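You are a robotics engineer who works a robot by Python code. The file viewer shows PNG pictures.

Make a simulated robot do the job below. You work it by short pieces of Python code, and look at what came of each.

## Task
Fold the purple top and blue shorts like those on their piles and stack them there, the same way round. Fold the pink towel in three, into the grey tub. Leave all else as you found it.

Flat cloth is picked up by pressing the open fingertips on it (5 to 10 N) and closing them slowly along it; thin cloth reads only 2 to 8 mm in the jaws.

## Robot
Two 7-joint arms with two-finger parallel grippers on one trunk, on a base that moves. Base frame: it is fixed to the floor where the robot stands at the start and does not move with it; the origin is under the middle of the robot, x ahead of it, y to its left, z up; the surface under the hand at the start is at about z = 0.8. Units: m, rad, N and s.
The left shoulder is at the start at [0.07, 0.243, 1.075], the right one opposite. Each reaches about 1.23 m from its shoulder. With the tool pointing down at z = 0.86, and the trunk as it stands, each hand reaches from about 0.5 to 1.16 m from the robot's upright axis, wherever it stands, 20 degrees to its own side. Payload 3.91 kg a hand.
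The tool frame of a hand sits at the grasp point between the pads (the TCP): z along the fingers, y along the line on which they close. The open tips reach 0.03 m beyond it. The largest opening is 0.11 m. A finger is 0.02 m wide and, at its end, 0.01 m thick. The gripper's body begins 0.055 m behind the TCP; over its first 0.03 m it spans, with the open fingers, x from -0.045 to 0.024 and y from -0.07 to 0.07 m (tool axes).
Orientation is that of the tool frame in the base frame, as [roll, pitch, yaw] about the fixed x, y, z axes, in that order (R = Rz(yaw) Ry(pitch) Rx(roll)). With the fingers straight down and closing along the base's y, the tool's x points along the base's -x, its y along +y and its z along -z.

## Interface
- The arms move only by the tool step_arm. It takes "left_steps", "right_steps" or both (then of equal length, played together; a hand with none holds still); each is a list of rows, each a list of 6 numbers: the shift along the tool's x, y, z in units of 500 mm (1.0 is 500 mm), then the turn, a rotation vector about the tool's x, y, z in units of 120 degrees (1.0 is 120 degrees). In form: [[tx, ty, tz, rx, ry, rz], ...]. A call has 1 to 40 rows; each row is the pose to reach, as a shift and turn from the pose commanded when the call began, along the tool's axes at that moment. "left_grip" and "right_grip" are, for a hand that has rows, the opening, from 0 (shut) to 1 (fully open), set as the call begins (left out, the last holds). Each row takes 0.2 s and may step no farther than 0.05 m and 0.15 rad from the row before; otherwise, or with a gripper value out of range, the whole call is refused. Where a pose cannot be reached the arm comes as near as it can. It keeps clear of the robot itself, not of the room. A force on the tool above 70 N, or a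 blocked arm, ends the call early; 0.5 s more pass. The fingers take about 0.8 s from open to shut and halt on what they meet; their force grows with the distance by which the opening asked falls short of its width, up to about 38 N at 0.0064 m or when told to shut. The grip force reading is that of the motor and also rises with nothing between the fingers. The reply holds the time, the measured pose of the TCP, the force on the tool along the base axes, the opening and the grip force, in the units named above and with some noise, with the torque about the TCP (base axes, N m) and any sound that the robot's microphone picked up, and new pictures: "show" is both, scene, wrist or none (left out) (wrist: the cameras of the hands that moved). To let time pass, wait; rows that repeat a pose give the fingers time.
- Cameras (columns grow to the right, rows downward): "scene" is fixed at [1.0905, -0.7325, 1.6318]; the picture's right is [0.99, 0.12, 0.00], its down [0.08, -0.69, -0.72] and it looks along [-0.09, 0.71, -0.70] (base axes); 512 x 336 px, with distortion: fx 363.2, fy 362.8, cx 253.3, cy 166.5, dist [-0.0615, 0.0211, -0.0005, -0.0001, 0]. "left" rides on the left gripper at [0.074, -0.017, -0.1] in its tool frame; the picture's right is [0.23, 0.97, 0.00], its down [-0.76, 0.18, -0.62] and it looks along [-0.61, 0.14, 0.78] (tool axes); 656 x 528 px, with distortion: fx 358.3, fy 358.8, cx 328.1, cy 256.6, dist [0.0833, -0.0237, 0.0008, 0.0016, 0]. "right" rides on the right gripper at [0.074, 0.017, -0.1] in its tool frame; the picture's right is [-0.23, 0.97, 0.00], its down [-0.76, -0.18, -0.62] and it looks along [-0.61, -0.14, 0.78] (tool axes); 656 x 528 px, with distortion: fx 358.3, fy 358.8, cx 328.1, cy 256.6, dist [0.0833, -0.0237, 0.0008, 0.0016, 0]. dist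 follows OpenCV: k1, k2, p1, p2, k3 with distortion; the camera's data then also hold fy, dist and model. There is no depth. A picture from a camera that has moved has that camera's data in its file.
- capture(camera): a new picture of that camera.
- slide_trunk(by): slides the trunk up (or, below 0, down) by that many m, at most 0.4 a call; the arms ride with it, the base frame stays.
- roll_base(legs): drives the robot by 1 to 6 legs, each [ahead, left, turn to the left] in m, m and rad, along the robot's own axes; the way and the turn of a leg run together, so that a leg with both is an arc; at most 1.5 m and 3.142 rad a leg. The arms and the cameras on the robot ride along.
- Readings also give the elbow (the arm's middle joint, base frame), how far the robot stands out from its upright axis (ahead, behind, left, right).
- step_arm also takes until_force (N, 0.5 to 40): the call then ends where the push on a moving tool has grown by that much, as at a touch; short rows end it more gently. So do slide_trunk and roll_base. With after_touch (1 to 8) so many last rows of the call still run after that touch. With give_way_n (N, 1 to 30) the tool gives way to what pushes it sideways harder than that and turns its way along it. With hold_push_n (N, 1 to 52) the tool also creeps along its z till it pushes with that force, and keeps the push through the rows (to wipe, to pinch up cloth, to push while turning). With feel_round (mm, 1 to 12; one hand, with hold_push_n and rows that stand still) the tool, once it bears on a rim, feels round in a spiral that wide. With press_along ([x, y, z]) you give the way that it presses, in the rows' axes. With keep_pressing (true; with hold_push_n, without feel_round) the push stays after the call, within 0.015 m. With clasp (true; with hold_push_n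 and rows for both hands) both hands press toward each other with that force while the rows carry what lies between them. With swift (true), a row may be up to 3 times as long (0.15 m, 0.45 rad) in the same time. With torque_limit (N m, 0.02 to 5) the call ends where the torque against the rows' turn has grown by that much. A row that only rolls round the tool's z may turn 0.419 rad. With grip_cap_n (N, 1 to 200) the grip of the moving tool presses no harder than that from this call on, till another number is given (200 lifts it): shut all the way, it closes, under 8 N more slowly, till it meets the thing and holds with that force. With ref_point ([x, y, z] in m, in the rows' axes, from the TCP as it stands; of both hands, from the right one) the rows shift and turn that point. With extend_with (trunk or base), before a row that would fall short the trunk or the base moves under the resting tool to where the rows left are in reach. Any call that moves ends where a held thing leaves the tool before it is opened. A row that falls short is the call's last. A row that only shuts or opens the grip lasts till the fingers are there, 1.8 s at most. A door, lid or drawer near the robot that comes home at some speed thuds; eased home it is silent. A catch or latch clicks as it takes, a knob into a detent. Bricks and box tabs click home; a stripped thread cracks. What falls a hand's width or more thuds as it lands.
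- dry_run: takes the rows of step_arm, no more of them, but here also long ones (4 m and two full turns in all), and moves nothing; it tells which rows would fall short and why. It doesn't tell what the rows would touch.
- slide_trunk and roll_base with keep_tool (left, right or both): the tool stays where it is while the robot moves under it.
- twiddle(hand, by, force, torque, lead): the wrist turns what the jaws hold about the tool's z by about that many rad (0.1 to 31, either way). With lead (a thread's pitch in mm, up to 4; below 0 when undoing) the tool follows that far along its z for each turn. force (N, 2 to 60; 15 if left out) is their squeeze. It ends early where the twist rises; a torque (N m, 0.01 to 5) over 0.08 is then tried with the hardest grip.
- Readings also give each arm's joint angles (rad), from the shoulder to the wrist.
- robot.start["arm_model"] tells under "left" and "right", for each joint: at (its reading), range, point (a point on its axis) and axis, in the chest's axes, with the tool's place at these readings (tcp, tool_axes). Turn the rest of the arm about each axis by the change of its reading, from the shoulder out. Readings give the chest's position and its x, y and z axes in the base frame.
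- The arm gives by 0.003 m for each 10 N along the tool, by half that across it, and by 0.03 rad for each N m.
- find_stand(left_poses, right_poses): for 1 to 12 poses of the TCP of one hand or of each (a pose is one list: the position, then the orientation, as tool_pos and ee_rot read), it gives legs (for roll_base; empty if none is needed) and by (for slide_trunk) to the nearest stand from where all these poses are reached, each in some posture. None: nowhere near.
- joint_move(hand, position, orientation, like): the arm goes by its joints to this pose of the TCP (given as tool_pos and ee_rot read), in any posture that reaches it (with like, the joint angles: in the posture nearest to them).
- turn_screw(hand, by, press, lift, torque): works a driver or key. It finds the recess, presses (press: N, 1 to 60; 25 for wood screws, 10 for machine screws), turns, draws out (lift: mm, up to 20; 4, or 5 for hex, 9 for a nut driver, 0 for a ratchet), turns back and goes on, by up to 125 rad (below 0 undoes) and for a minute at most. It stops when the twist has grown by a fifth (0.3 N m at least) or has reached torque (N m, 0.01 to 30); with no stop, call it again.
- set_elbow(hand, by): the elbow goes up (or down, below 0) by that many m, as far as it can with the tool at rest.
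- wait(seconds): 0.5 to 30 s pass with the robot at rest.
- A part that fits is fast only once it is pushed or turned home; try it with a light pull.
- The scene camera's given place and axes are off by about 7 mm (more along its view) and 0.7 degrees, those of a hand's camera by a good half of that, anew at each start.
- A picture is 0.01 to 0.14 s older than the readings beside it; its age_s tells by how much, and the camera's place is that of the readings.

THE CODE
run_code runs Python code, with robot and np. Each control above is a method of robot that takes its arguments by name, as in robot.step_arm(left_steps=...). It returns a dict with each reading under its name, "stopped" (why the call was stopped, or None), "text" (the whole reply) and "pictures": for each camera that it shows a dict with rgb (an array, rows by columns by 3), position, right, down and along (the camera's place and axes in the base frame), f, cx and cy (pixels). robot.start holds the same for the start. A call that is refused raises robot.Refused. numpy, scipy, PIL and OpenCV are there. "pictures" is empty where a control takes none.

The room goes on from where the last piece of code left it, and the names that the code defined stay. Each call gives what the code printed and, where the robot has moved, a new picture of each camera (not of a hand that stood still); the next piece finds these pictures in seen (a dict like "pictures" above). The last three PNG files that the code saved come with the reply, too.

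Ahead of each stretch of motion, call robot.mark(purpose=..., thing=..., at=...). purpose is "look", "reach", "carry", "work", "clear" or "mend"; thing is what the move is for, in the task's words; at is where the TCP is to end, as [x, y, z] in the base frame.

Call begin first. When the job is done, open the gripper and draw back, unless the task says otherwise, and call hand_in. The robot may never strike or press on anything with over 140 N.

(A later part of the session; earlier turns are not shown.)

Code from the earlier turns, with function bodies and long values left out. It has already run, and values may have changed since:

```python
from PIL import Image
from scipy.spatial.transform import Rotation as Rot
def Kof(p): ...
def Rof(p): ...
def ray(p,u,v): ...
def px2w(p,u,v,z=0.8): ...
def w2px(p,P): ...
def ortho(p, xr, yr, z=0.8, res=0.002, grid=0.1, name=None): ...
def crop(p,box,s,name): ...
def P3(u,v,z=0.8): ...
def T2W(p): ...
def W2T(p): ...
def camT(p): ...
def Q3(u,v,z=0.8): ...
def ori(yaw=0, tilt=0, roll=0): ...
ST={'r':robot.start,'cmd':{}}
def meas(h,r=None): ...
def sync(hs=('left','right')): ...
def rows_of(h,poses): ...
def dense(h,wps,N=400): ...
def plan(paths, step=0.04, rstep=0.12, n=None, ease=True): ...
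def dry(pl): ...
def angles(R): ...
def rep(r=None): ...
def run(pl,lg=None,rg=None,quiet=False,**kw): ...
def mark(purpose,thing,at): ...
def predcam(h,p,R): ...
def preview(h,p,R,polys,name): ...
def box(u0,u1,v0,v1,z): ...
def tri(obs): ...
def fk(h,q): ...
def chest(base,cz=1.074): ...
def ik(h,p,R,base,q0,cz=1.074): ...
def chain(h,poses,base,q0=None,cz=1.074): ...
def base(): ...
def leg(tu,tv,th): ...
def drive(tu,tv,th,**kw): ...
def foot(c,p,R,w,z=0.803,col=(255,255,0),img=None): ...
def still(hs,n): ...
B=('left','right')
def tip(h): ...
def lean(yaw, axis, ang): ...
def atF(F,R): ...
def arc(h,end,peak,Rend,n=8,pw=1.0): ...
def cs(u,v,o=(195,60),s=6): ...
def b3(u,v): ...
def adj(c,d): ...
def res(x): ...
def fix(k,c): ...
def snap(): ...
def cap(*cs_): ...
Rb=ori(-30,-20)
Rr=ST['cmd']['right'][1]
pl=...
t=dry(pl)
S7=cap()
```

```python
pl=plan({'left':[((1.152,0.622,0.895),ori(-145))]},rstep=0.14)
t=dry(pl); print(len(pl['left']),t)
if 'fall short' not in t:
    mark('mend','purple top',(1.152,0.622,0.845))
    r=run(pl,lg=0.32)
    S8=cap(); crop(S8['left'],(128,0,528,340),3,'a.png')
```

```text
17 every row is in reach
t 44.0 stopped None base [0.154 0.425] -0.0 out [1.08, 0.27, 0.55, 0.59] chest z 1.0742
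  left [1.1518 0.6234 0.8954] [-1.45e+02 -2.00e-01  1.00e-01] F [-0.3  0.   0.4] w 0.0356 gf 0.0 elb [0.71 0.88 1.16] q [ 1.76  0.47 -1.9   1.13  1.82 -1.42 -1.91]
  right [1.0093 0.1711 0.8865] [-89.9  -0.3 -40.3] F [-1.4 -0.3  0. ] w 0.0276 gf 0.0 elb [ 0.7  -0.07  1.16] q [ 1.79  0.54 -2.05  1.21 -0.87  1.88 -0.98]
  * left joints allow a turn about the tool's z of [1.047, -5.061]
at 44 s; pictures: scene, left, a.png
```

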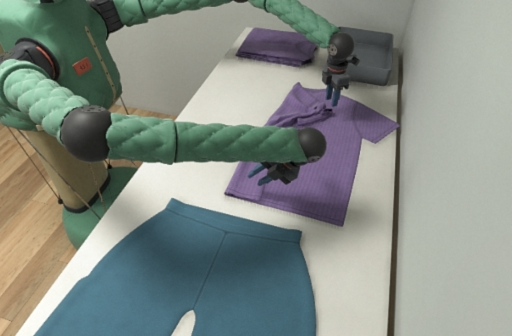

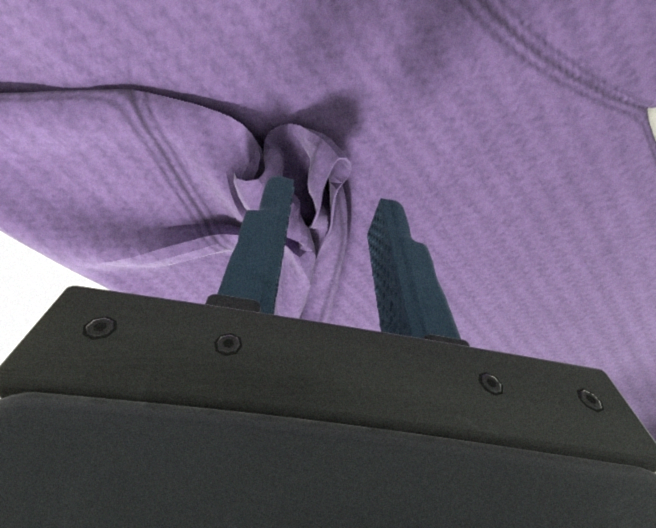

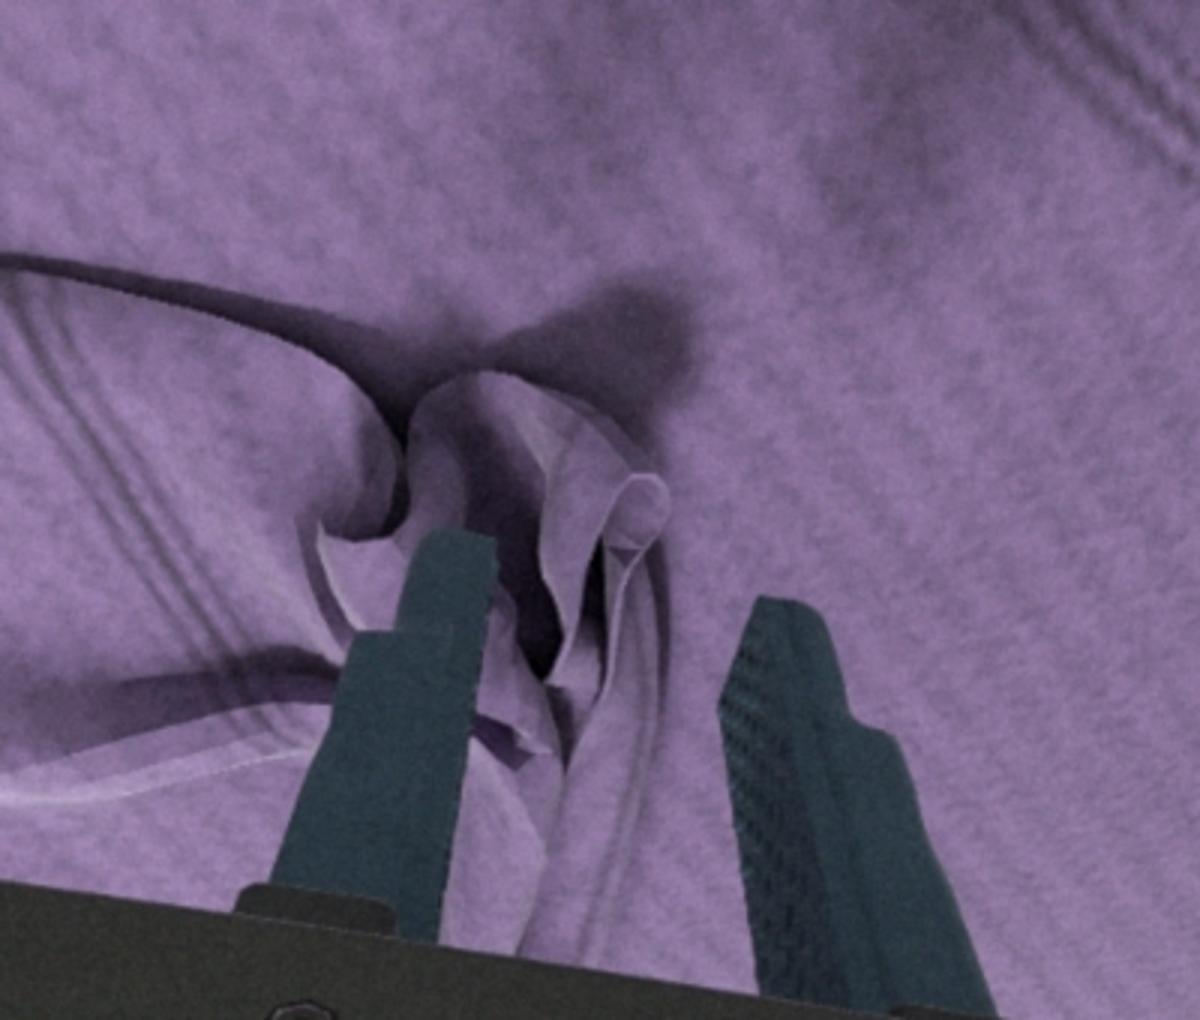

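```python
print('tip',tri([(S7['left'],345,284),(S8['left'],344,158.5)]))
print('cuff neck',tri([(S7['left'],272,236),(S8['left'],128+600/3,700/3)]))
print('hood',tri([(S7['left'],331,162),(S8['left'],128+320/3,535/3)]))
print('side bend',tri([(S7['left'],372,221),(S8['left'],128+490/3,372/3)]))
print('shoulder seam',tri([(S7['left'],461,115),(S8['left'],128+15/3,272/3)]))
p,R=meas('left')
im=foot(S8['left'],p,R,0.035,z=0.815); im=foot(S8['left'],p,R,0.035,z=0.83,col=(0,255,255),img=im)
Image.fromarray(im[60:320,200:460]).resize((1040,1040),Image.BICUBIC).save('a.png')
```

```text
tip (array([1.16212629, 0.62626334, 0.83640716]), [0.0013, 0.0013])
cuff neck (array([1.12711581, 0.59919975, 0.83470153]), [0.0019, 0.0019])
hood (array([1.10280216, 0.64409676, 0.80871387]), [0.0042, 0.0042])
side bend (array([1.14464619, 0.65019721, 0.80505748]), [0.0034, 0.0034])
shoulder seam (array([1.10287291, 0.70865751, 0.81295035]), [0.0003, 0.0003])
at 44 s; pictures: a.png
```

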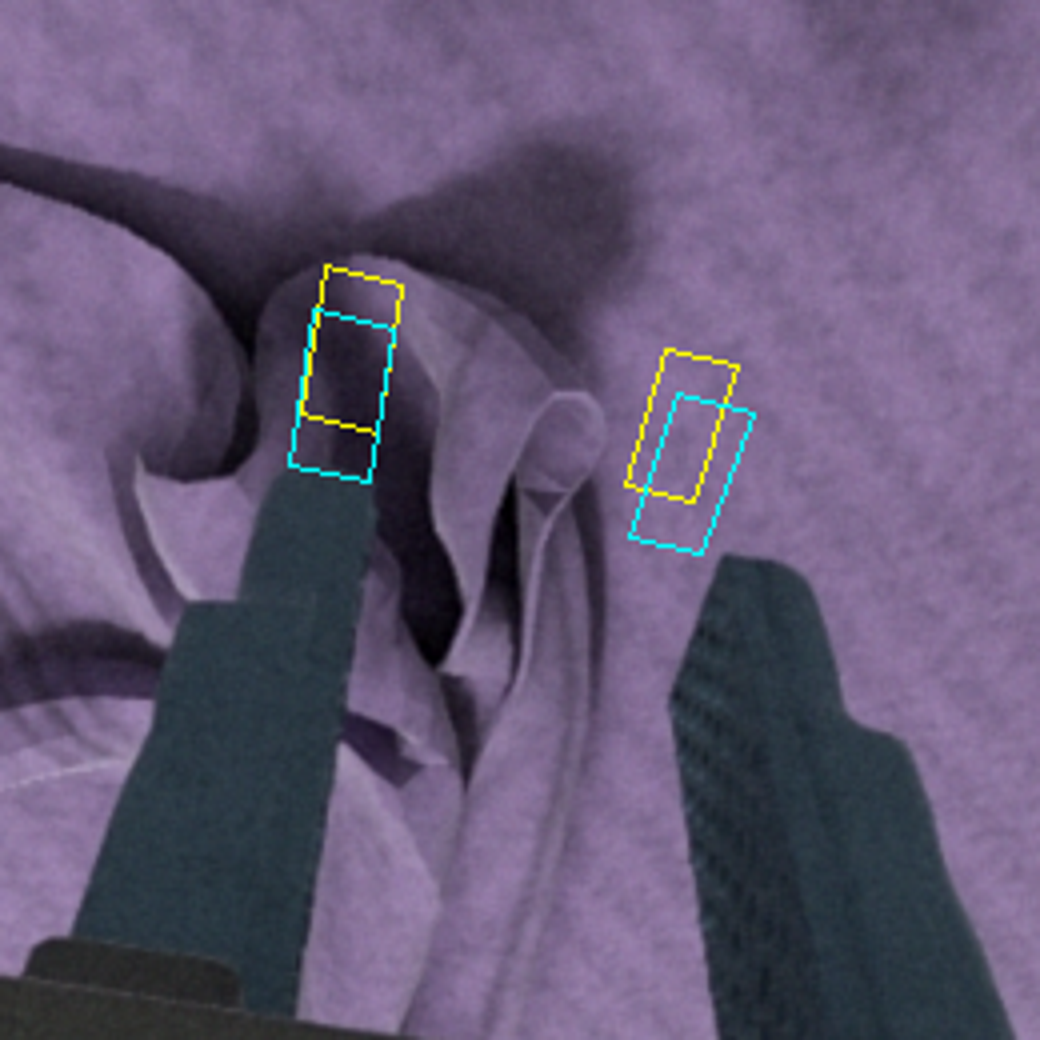

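```python
pl=plan({'left':[((1.1495,0.618,0.850),ori(-143))]},step=0.02)
r=run(pl,quiet=True)
r=run(still(['left'],1),lg=0)
S9=cap('left'); crop(S9['left'],(128,0,528,340),2,'a.png')
```

```text
t 46.8 stopped None base [0.154 0.425] -0.0 out [1.07, 0.27, 0.55, 0.59] chest z 1.0736
  left [1.1491 0.619  0.8511] [-142.8    0.     0. ] F [-0.4 -0.2  0.3] w 0.0025 gf 37.8 elb [0.72 0.88 1.14] q [ 1.72  0.46 -1.92  1.14  1.81 -1.37 -1.87]
  right [1.0094 0.1709 0.8864] [-89.9  -0.3 -40.4] F [-1.1 -0.5 -0.1] w 0.0276 gf 0.0 elb [ 0.7  -0.07  1.16] q [ 1.79  0.54 -2.05  1.21 -0.87  1.89 -0.98]
  * left_mean force [-0.37, -0.08, 0.36]
  * right_mean force [-1.28, -0.23, -0.11]
  * left joints allow a turn about the tool's z of [1.047, -5.061]
at 47 s; pictures: scene, left, a.png
```

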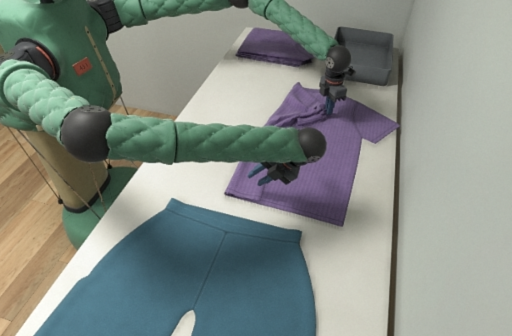

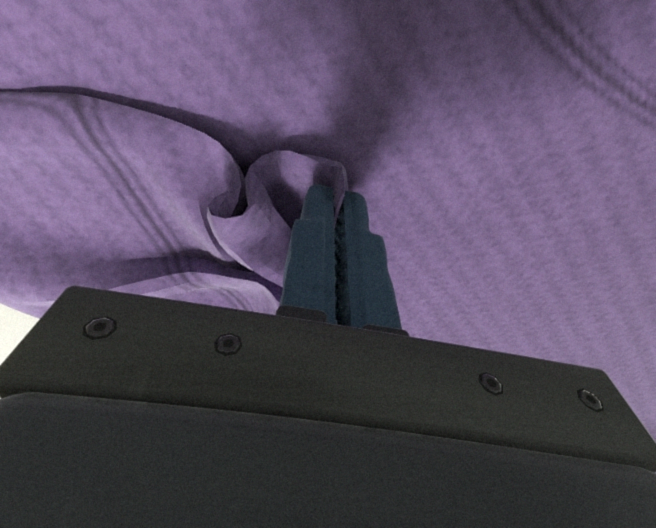

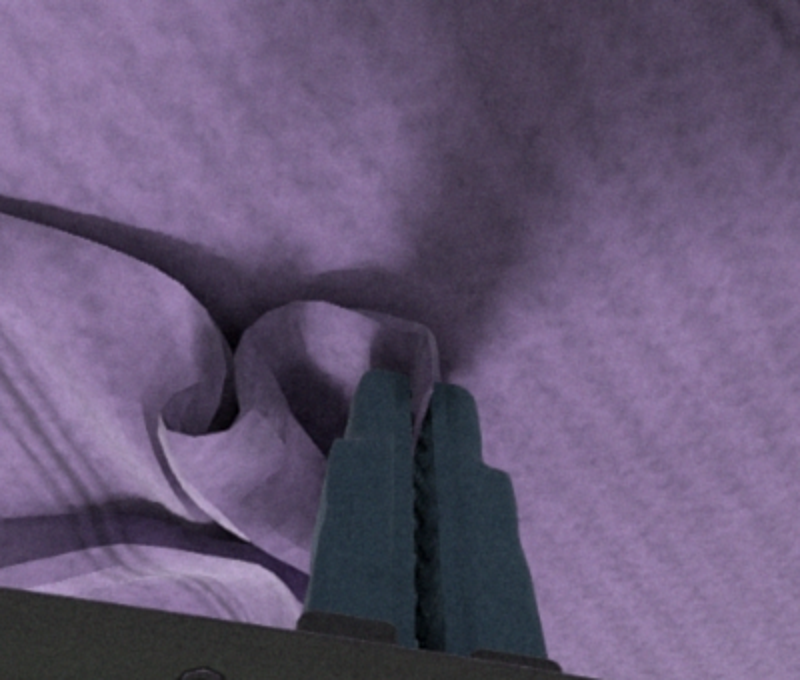

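```python
pl=plan({'left':[atF((1.11,0.635,0.90),ori(-130)),atF((1.0,0.66,0.995),ori(-105)),atF((0.88,0.675,1.025),ori(-90)),atF((0.77,0.685,0.99),ori(-90,0,10))],
 'right':[((1.0,0.168,0.915),ori(-90,0,-30)),((0.98,0.165,0.94),ori(-90,0,-18)),((0.955,0.162,0.955),ori(-90,0,-8)),((0.93,0.16,0.96),ori(-90))]},step=0.03)
t=dry(pl); print(len(pl['left']),t)
if 'fall short' not in t:
    r=run(pl)
    S9=cap(); crop(S9['scene'],(195,40,405,230),6,'a.png')
```

```text
19 every row is in reach
t 51.6 stopped None base [0.154 0.425] -0.0 out [0.84, 0.27, 0.78, 0.72] chest z 1.0748
  left [0.7639 0.6863 1.0198] [-90.2  -0.2  10. ] F [ 0.  -0.2 -0.2] w 0.0025 gf 38.2 elb [0.47 1.12 1.24] q [ 2.2   1.04 -1.99  2.25  1.72 -1.42 -0.44]
  right [0.9296 0.1602 0.9565] [-89.8   0.1  -0.2] F [0.  0.3 0. ] w 0.0276 gf 0.1 elb [ 0.58 -0.19  1.24] q [ 2.04  0.83 -2.06  1.81 -1.3   1.38 -0.7 ]
  * left joints allow a turn about the tool's z of [2.443, -3.491]
  * right joints allow a turn about the tool's z of [3.84, -2.269]
at 52 s; pictures: scene, right, left, a.png
```

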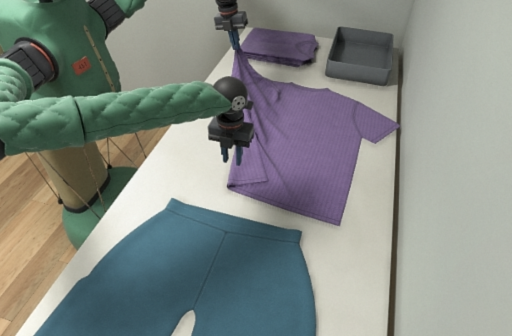

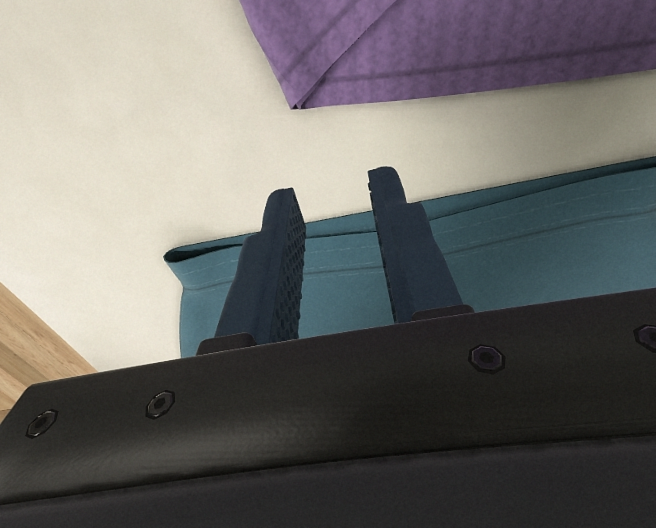

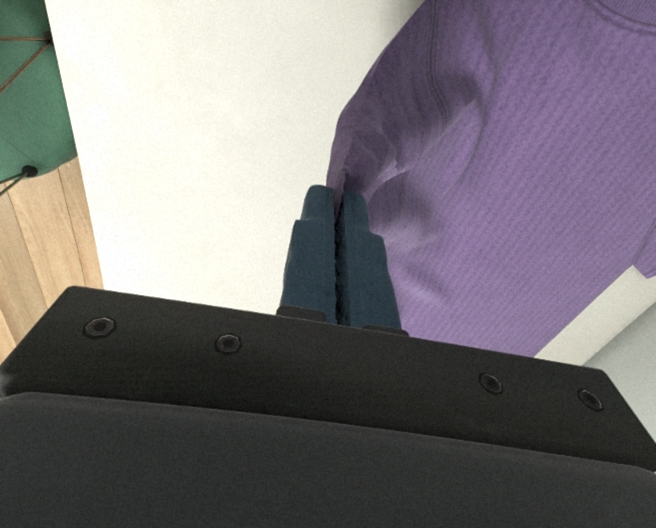

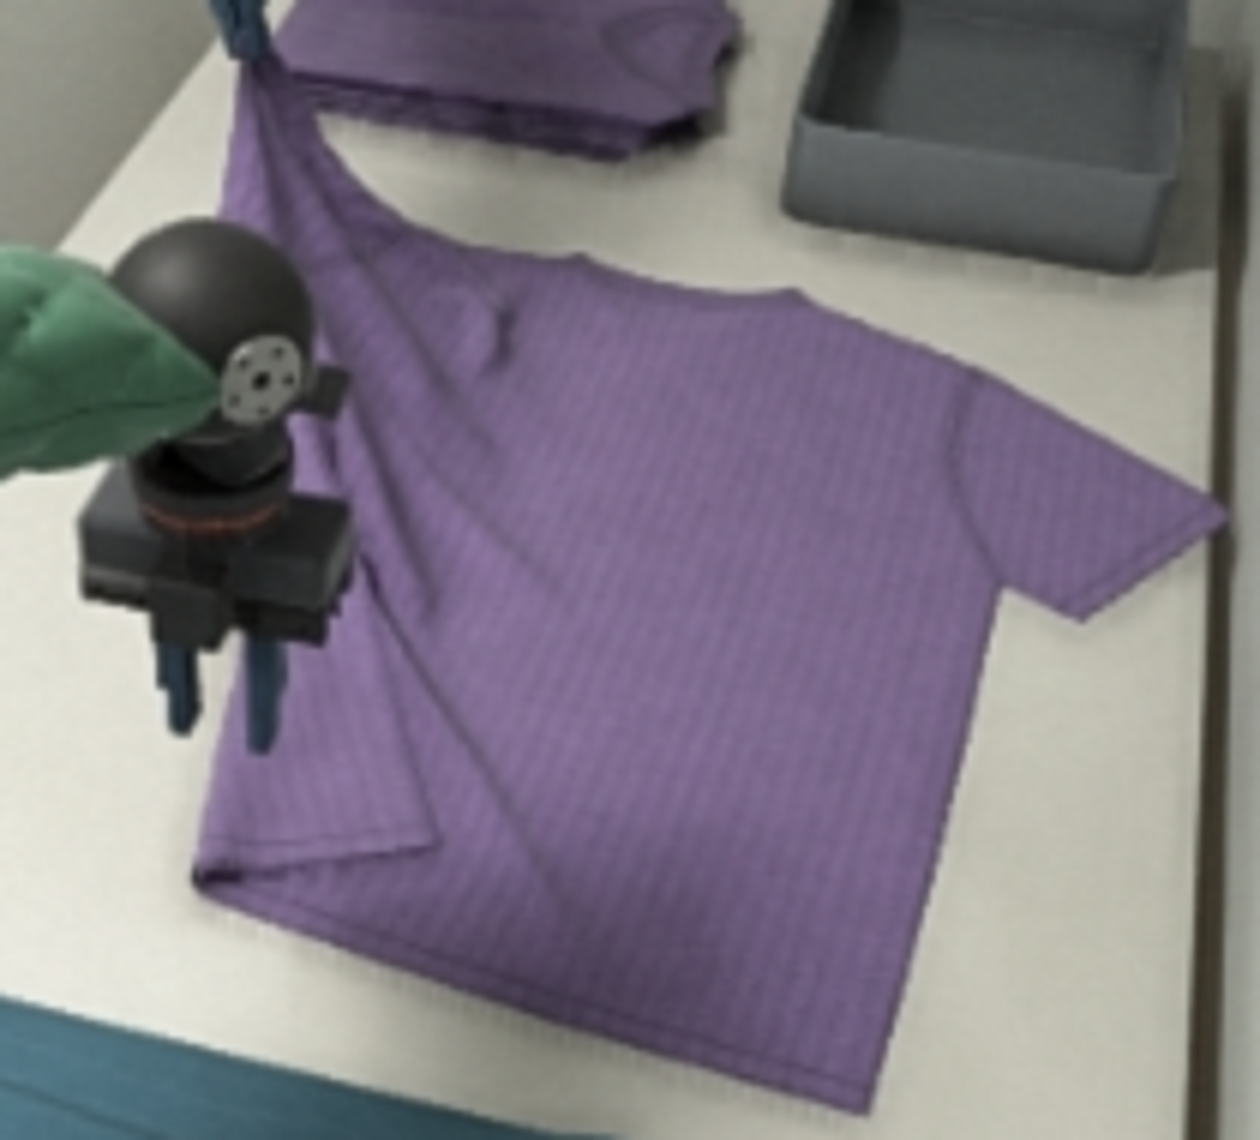

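```python
ortho(S9['scene'],(0.75,1.45),(0.05,0.9),z=0.805,res=0.0007,grid=0.05,name='a.png')
crop(S9['right'],(200,0,500,130),4,'b.png')
```

```text
at 52 s; pictures: a.png, b.png
```

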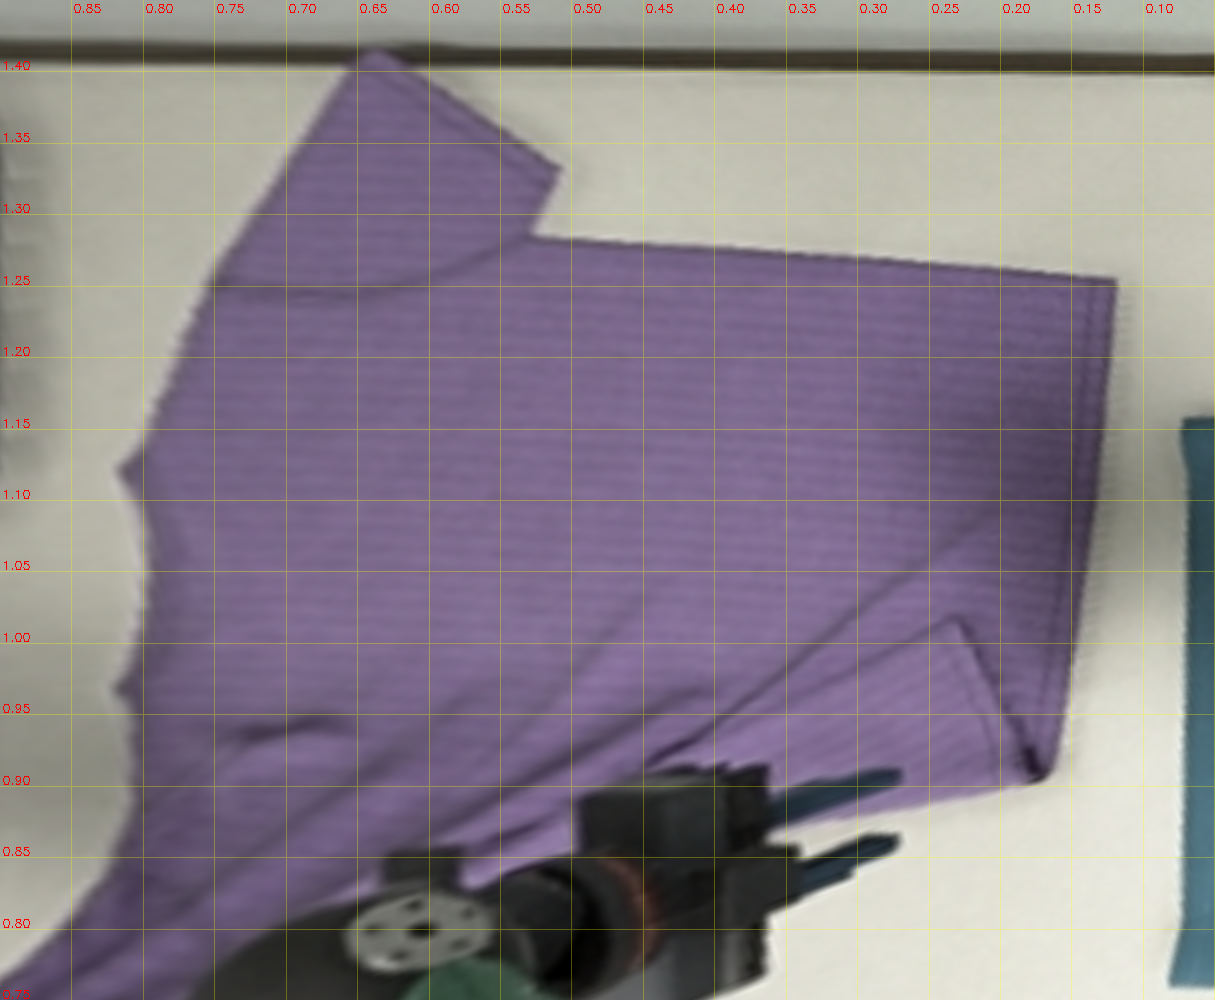

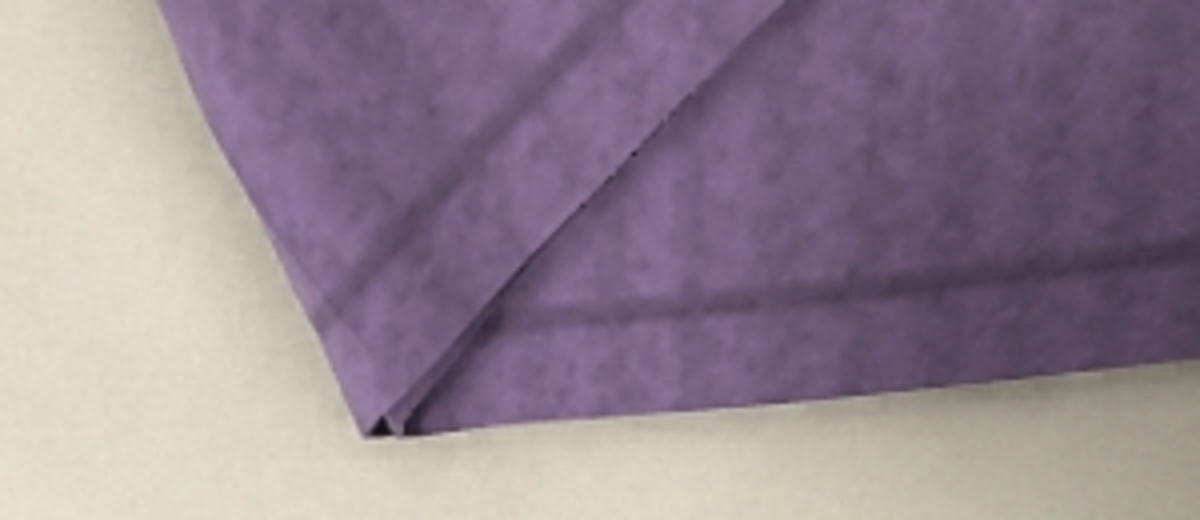

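```python
print('back wall at u',[ (lambda d:(SCc['position']+d*(1.43-SCc['position'][1])/d[1]).round(2))(ray(SCc,*b3(u,v))) for SCc in [S9['scene']] for u,v in((1241,3),(1222,80))])
ax=(0.58,0.82,0)
pl=plan({'left':[atF((0.83,0.675,0.995),ori(-95,0,3)),atF((0.90,0.665,0.985),lean(-102,ax,5)),atF((1.0,0.65,0.925),lean(-114,ax,15)),atF((1.08,0.64,0.858),lean(-122,ax,23)),atF((1.117,0.634,0.822),lean(-125,ax,27))],
 'right':[((0.94,0.165,0.955),ori(-90)),((0.95,0.175,0.945),ori(-90)),((0.97,0.19,0.925),ori(-90)),((0.98,0.20,0.91),ori(-90)),((0.985,0.205,0.90),ori(-90))]},step=0.028)
t=dry(pl); print(len(pl['left']),t)
if 'fall short' not in t:
    mark('work','purple top',pl['left'][-1][0])
    r=run(pl,rg=0.0)
    S10=cap(); crop(S10['scene'],(195,40,405,230),6,'a.png'); ortho(S10['scene'],(0.75,1.45),(0.05,0.9),z=0.805,res=0.0007,grid=0.05,name='b.png')
```

```text
back wall at u [array([1.44, 1.43, 0.99]), array([1.44, 1.43, 0.86])]
18 every row is in reach
t 56.3 stopped None base [0.154 0.425] -0.0 out [1.11, 0.27, 0.46, 0.67] chest z 1.0736
  left [1.1279 0.6269 0.8493] [-124.9   -0.3  -26.9] F [-0.4 -0.1  0.2] w 0.0025 gf 37.9 elb [0.74 0.79 1.14] q [ 1.72  0.29 -2.04  0.9   1.91 -1.79 -1.66]
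  right [0.9857 0.2048 0.8951] [-89.8   0.   -0.3] F [-0.1  0.3  0.3] w 0.0 gf 29.3 elb [ 0.63 -0.14  1.22] q [ 1.95  0.7  -2.07  1.68 -1.31  1.3  -0.7 ]
  * left joints allow a turn about the tool's z of [1.222, -4.712]
  * right joints allow a turn about the tool's z of [3.84, -2.269]
at 56 s; pictures: scene, right, left, a.png, b.png
```

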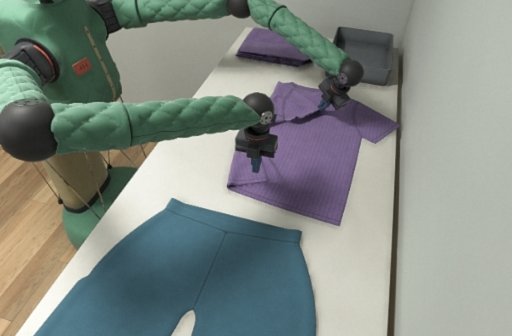

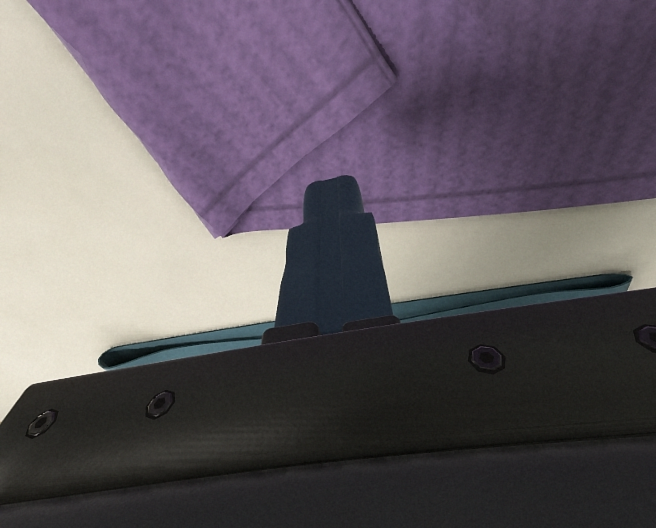

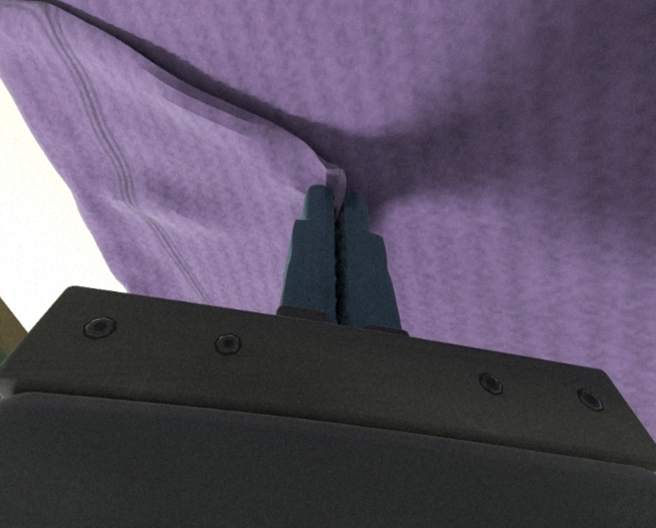

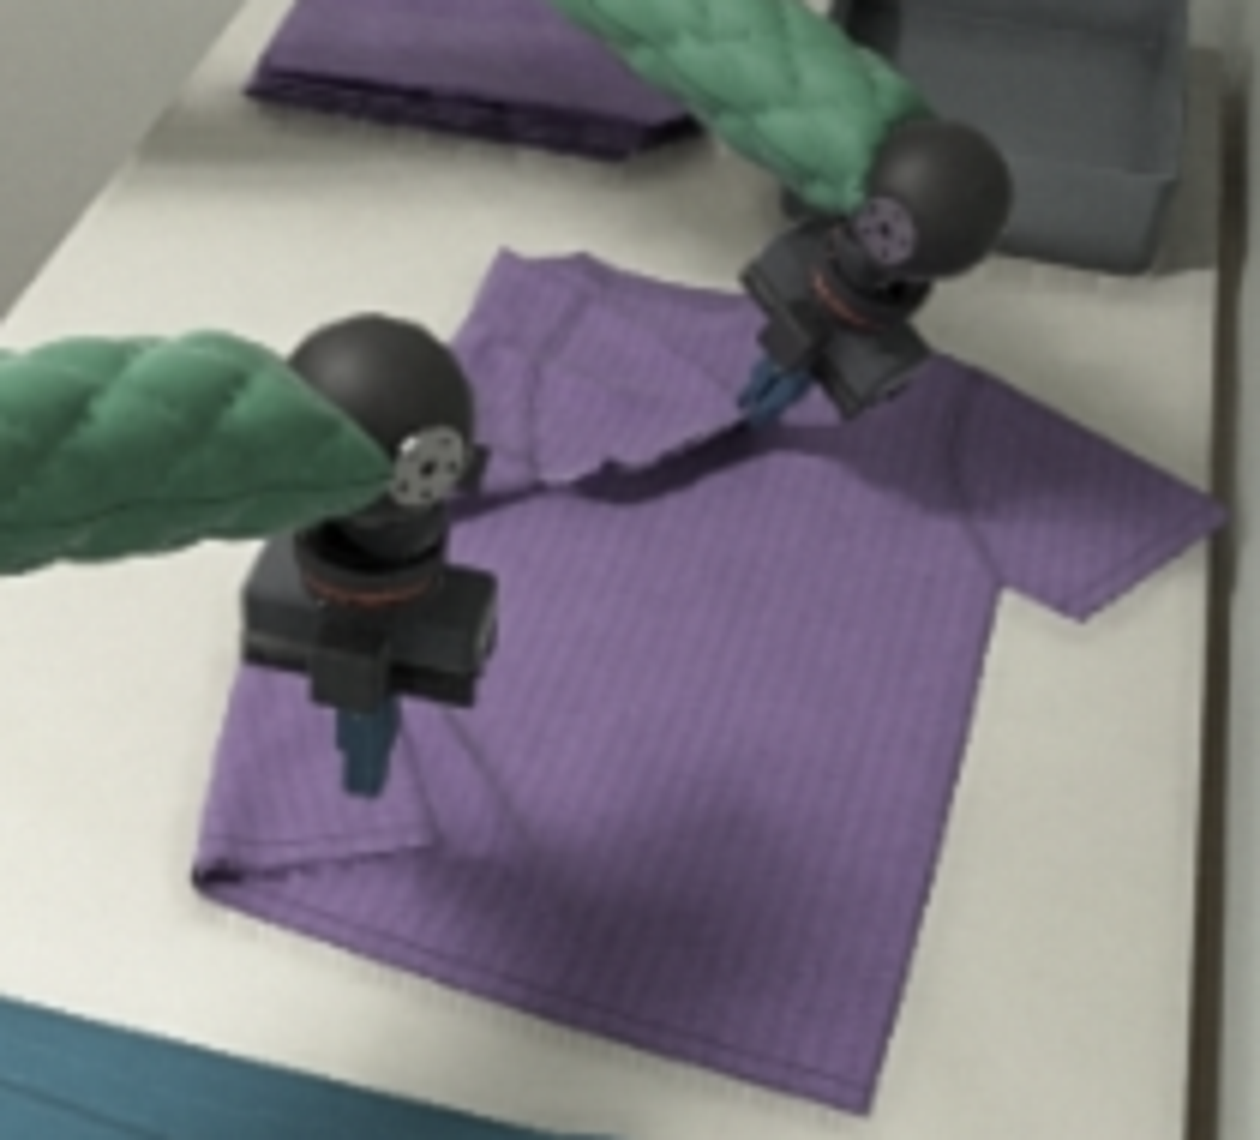

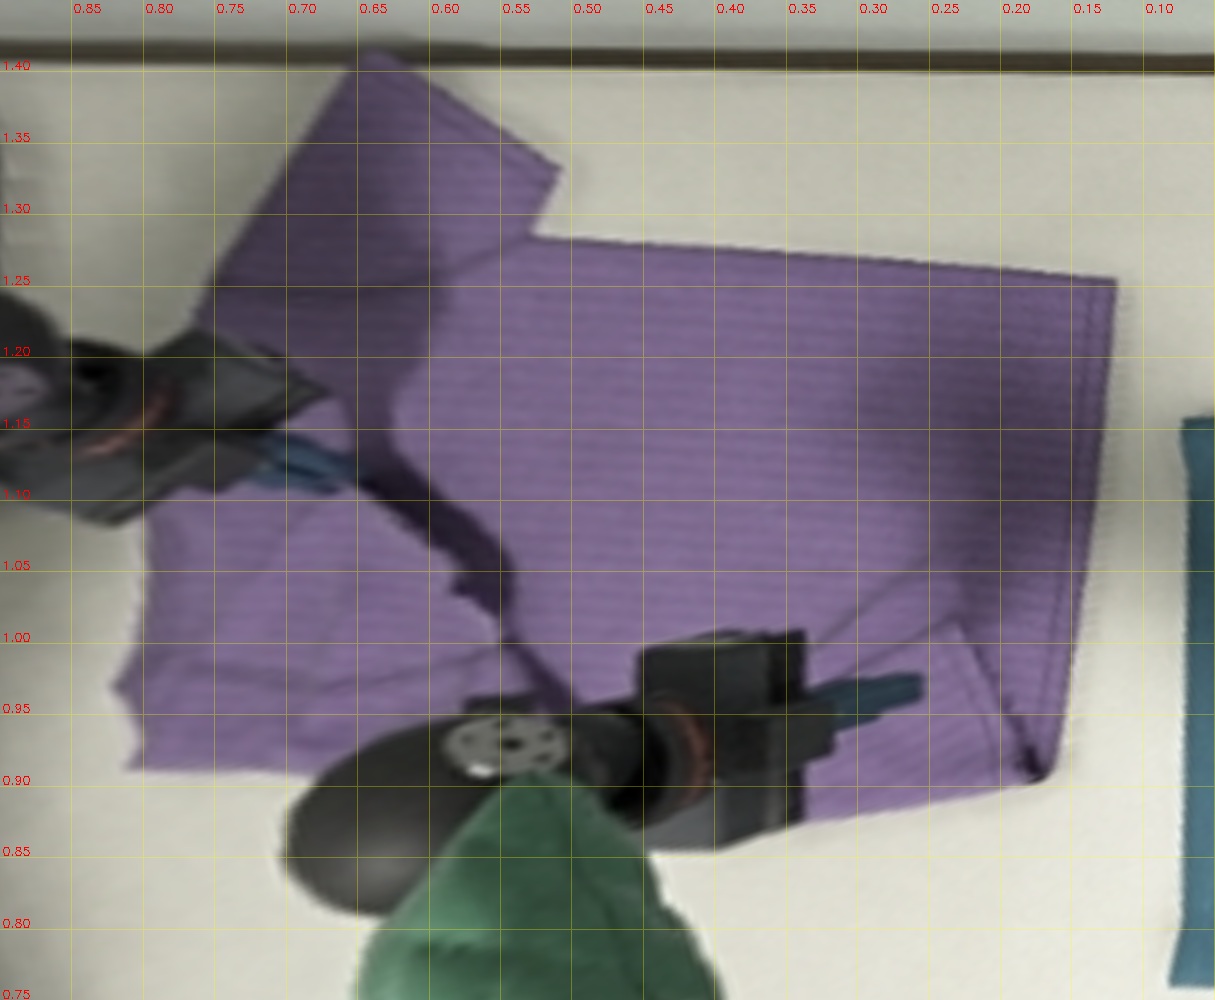

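```python
print(px2w(S10['right'],398,78,0.81).round(3),px2w(S10['right'],216,237,0.812).round(3))
pL,RLc=ST['cmd']['left']
mark('mend','purple top',(0.961,0.160,0.836))
pl=plan({'left':[(pL+[0.004,-0.002,-0.009],RLc)],'right':[((0.990,0.238,0.845),ori(-75))]},step=0.02)
r=run(pl,quiet=True)
r=run(still(B,7),hold_push_n=3)
```

```text
[1.023 0.231 0.81 ] [0.903 0.167 0.812]
t 60.3 stopped None base [0.154 0.425] -0.0 out [1.11, 0.27, 0.46, 0.64] chest z 1.0737
  left [1.1297 0.6267 0.8341] [-124.9   -0.3  -26.8] F [ 0.  -0.6  3.1] w 0.0025 gf 37.9 elb [0.75 0.79 1.12] q [ 1.7   0.28 -2.04  0.88  1.89 -1.78 -1.66]
  right [0.989  0.2384 0.8386] [-75.1  -0.2  -0. ] F [0.1 0.5 0. ] w 0.0 gf 29.2 elb [ 0.66 -0.12  1.19] q [ 1.86  0.65 -2.05  1.66 -1.37  1.25 -0.91]
  * left_mean force [-0.24, -0.19, 0.93]
  * right_mean force [0.1, 0.32, 0.17]
  * left joints allow a turn about the tool's z of [1.222, -4.712]
  * right joints allow a turn about the tool's z of [4.014, -2.094]
at 60 s; pictures: scene, right, left
```

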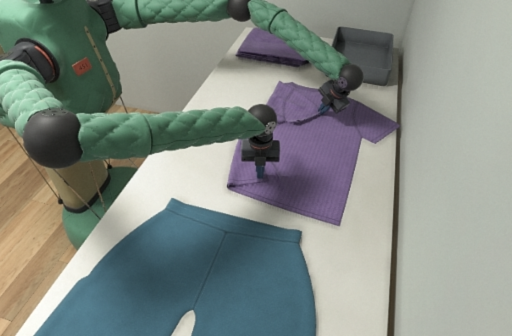

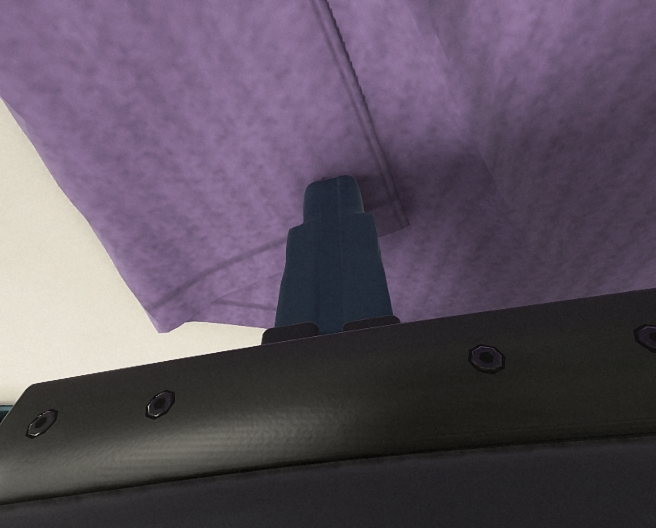

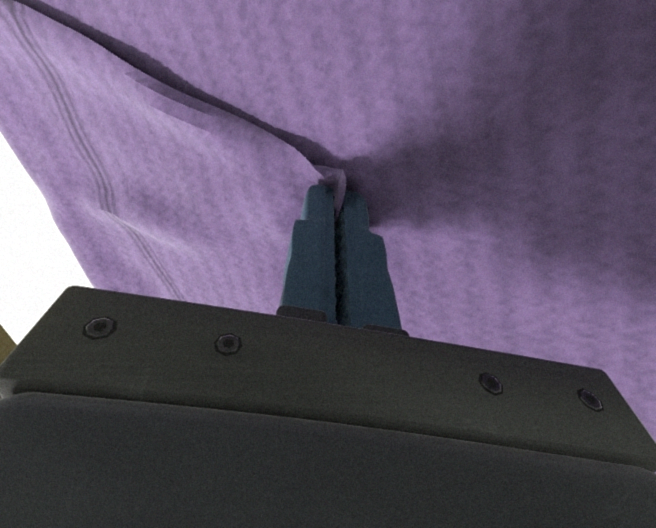

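```python
p,R=ST['cmd']['right']
r=run({'right':[(np.array([p[0],p[1],0.836]),R)]*5},hold_push_n=2)
p,R=ST['cmd']['right']
pl=plan({'right':[((0.978,0.20,p[2]),ori(-91)),((0.955,0.165,p[2]),ori(-107))]},step=0.012)
r=run(pl,hold_push_n=2)
S11=cap(); crop(S11['scene'],(195,40,405,230),6,'a.png')
```

```text
t 61.6 stopped None base [0.154 0.425] -0.0 out [1.11, 0.27, 0.46, 0.64] chest z 1.0737
  left [1.1298 0.6268 0.8341] [-124.9   -0.3  -26.8] F [-0.2 -0.6  3.4] w 0.0025 gf 37.8 elb [0.75 0.79 1.12] q [ 1.7   0.28 -2.04  0.88  1.89 -1.78 -1.66]
  right [0.9891 0.2384 0.8346] [-75.1  -0.2   0.1] F [0.2 0.3 2.4] w 0.0 gf 29.5 elb [ 0.66 -0.12  1.18] q [ 1.85  0.65 -2.05  1.66 -1.37  1.24 -0.91]
  * left_mean force [-0.19, -0.7, 3.24]
  * right_mean force [0.08, 0.26, 1.55]
  * right joints allow a turn about the tool's z of [4.014, -2.094]
t 63.8 stopped None base [0.154 0.425] -0.0 out [1.11, 0.27, 0.46, 0.7] chest z 1.0737
  left [1.1297 0.6267 0.8342] [-124.9   -0.3  -26.8] F [ 0.1 -1.   2.9] w 0.0025 gf 37.6 elb [0.75 0.79 1.12] q [ 1.7   0.28 -2.04  0.88  1.89 -1.78 -1.66]
  right [0.955  0.165  0.8348] [-1.069e+02  1.000e-01  2.000e-01] F [1.2 1.5 2.6] w 0.0 gf 29.9 elb [ 0.61 -0.18  1.19] q [ 1.9   0.79 -2.1   1.76 -1.4   1.24 -0.39]
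  * right joints allow a turn about the tool's z of [3.491, -2.618]
at 64 s; pictures: scene, right, a.png
```

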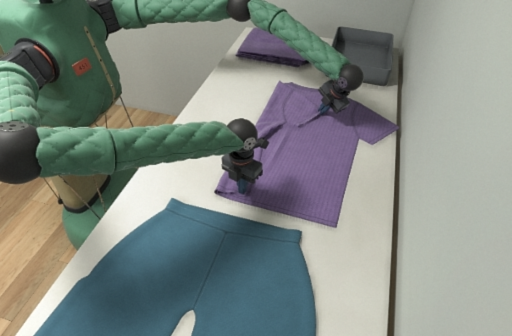

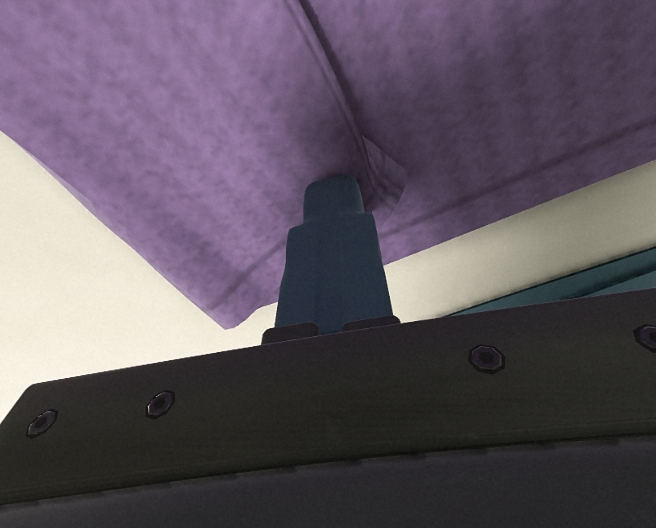

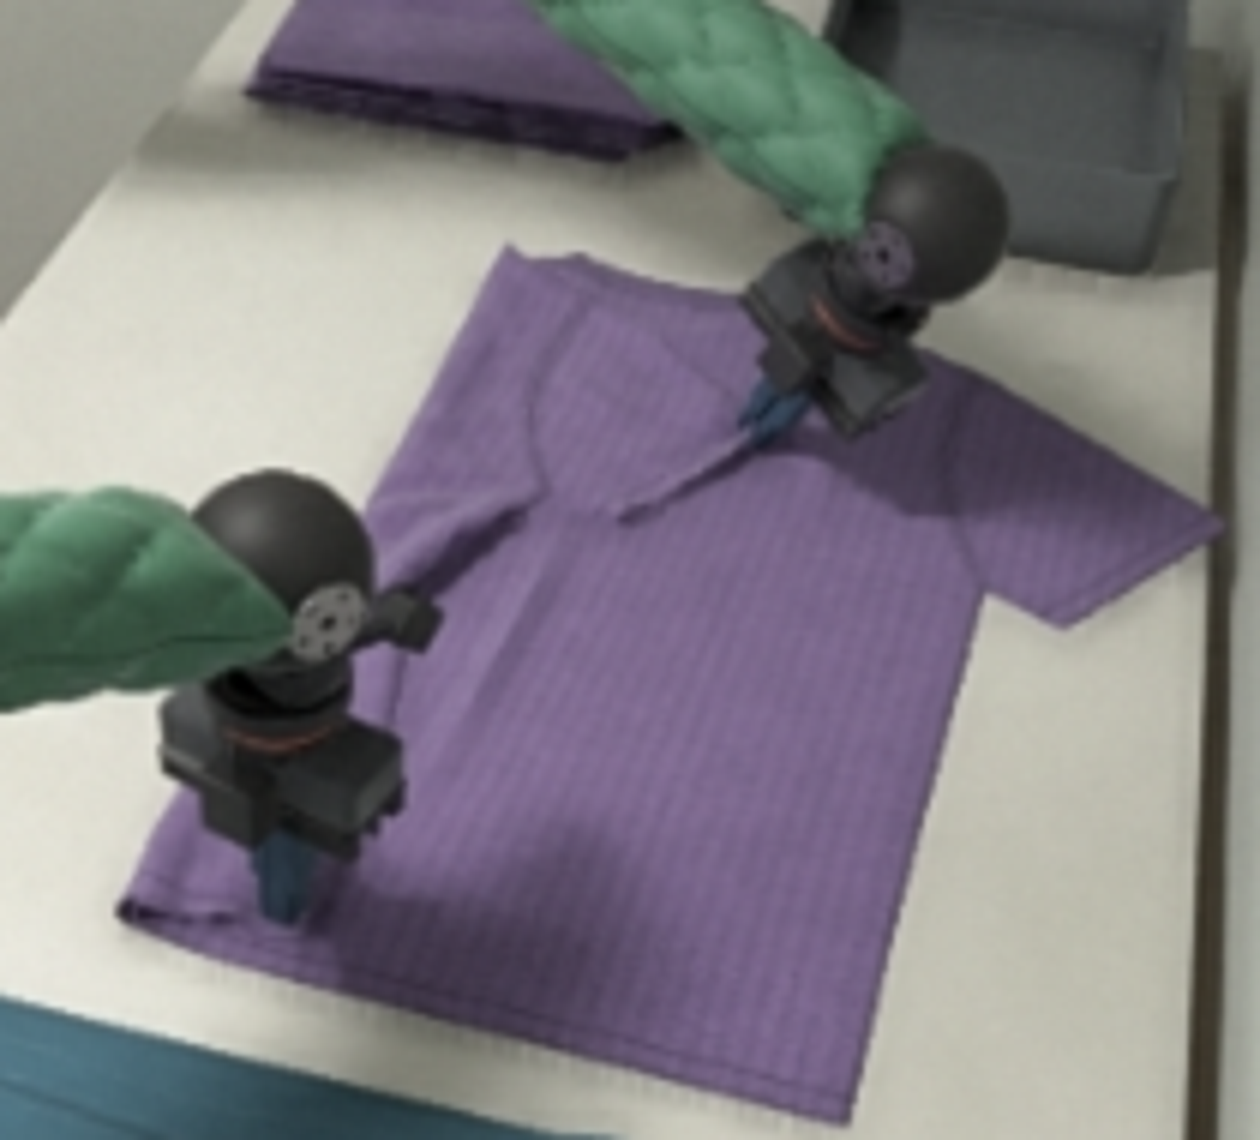

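```python
ortho(S11['scene'],(0.75,1.45),(0.05,0.9),z=0.805,res=0.0007,grid=0.05,name='a.png')
ortho(S11['right'],(0.8,1.15),(0.08,0.33),z=0.807,res=0.0004,grid=0.05,name='b.png')
```

```text
at 64 s; pictures: a.png, b.png
```

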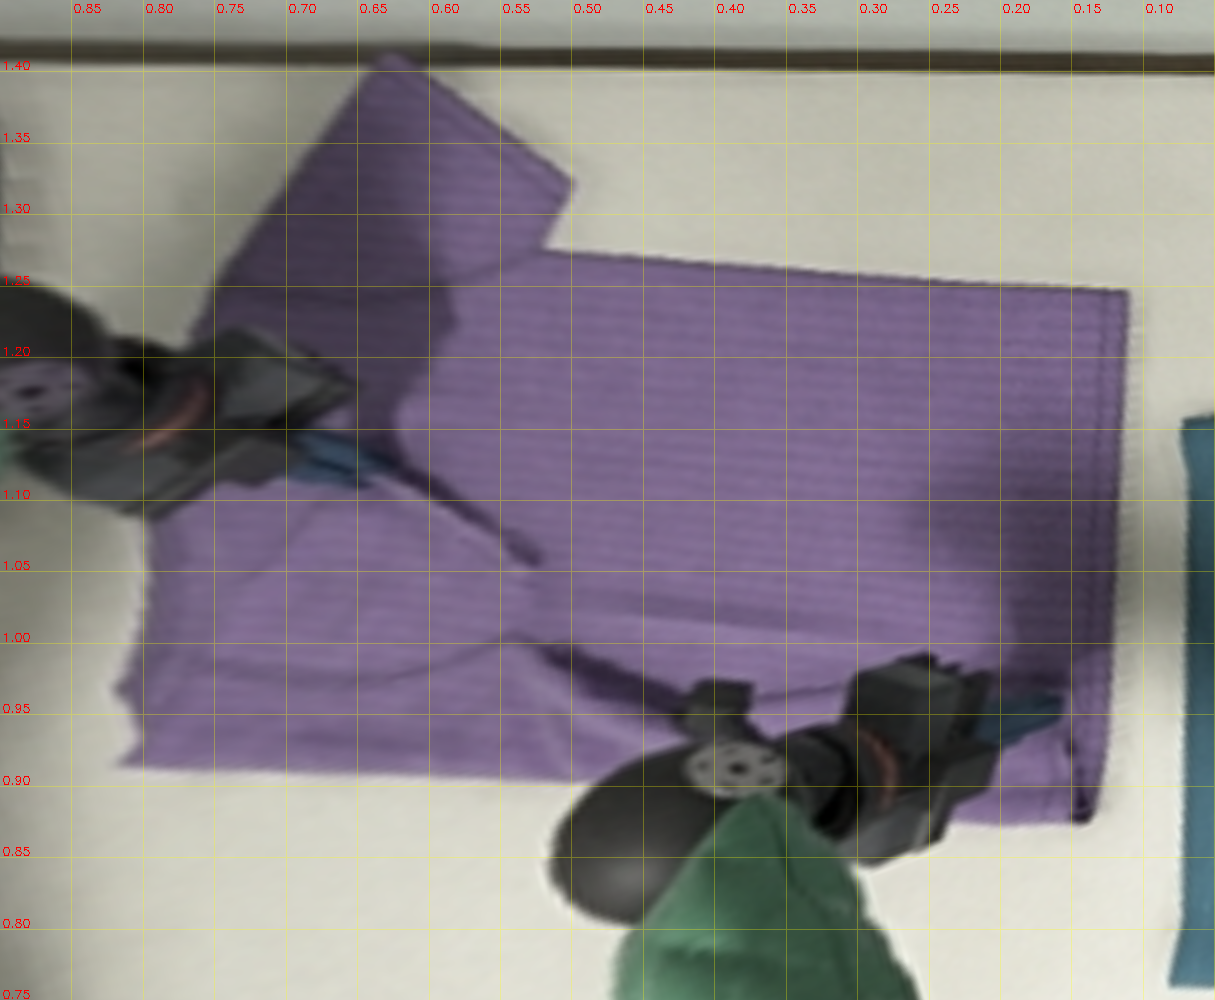

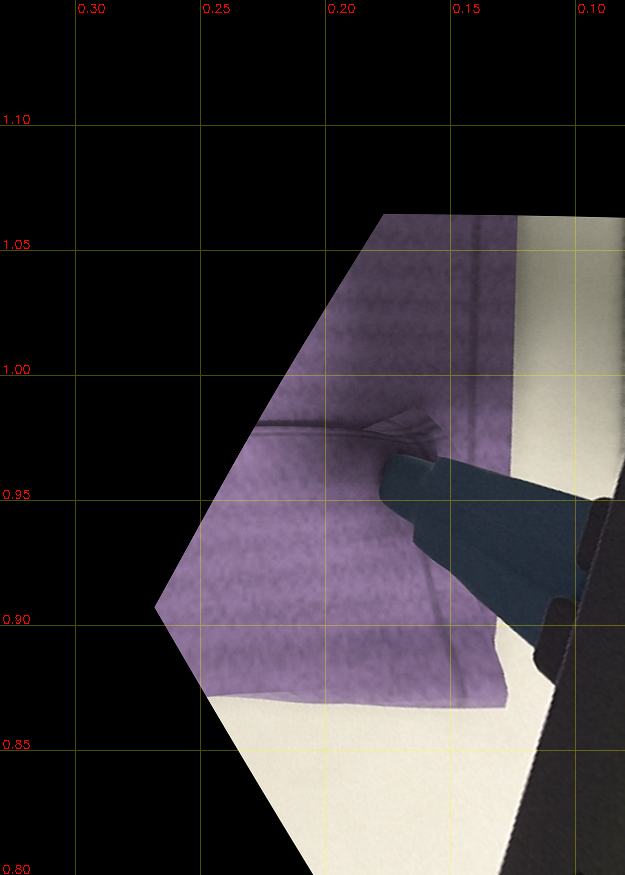

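```python
pL,RLc=ST['cmd']['left']; pR,RRc=ST['cmd']['right']
Z=Rot.from_euler('z',3.7,degrees=True).as_matrix()
pl=plan({'left':[(pL+[-0.02,0.001,0],RLc),(pL+[-0.121,0.028,0],Z@RLc)],'right':[(pR+[-0.017,-0.013,0],RRc),(pR+[-0.092,0.004,0],Z@RRc)]},step=0.012)
t=dry(pl); print(len(pl['left']),t)
mark('work','purple top',pl['left'][-1][0])
r=run(pl,hold_push_n=3)
S12=cap(); ortho(S12['scene'],(0.7,1.4),(0.05,0.9),z=0.805,res=0.0007,grid=0.05,name='a.png')
```

```text
13 every row is in reach
t 69.9 stopped None base [0.154 0.425] -0.0 out [1.0, 0.27, 0.59, 0.74] chest z 1.0736
  left [1.0091 0.6543 0.8369] [-121.2   -0.6  -27. ] F [-0.2 -0.1  0.3] w 0.0025 gf 37.7 elb [0.7  0.92 1.15] q [ 1.75  0.53 -1.99  1.36  1.88 -1.74 -1.36]
  right [0.8631 0.1693 0.8348] [-1.035e+02  1.000e-01 -1.000e-01] F [ 1.1 -0.1  2.5] w 0.0 gf 29.4 elb [ 0.57 -0.22  1.18] q [ 1.92  0.89 -2.1   1.98 -1.47  1.25 -0.31]
  * left joints allow a turn about the tool's z of [1.571, -4.538]
  * right joints allow a turn about the tool's z of [3.316, -2.618]
at 70 s; pictures: scene, right, left, a.png
```

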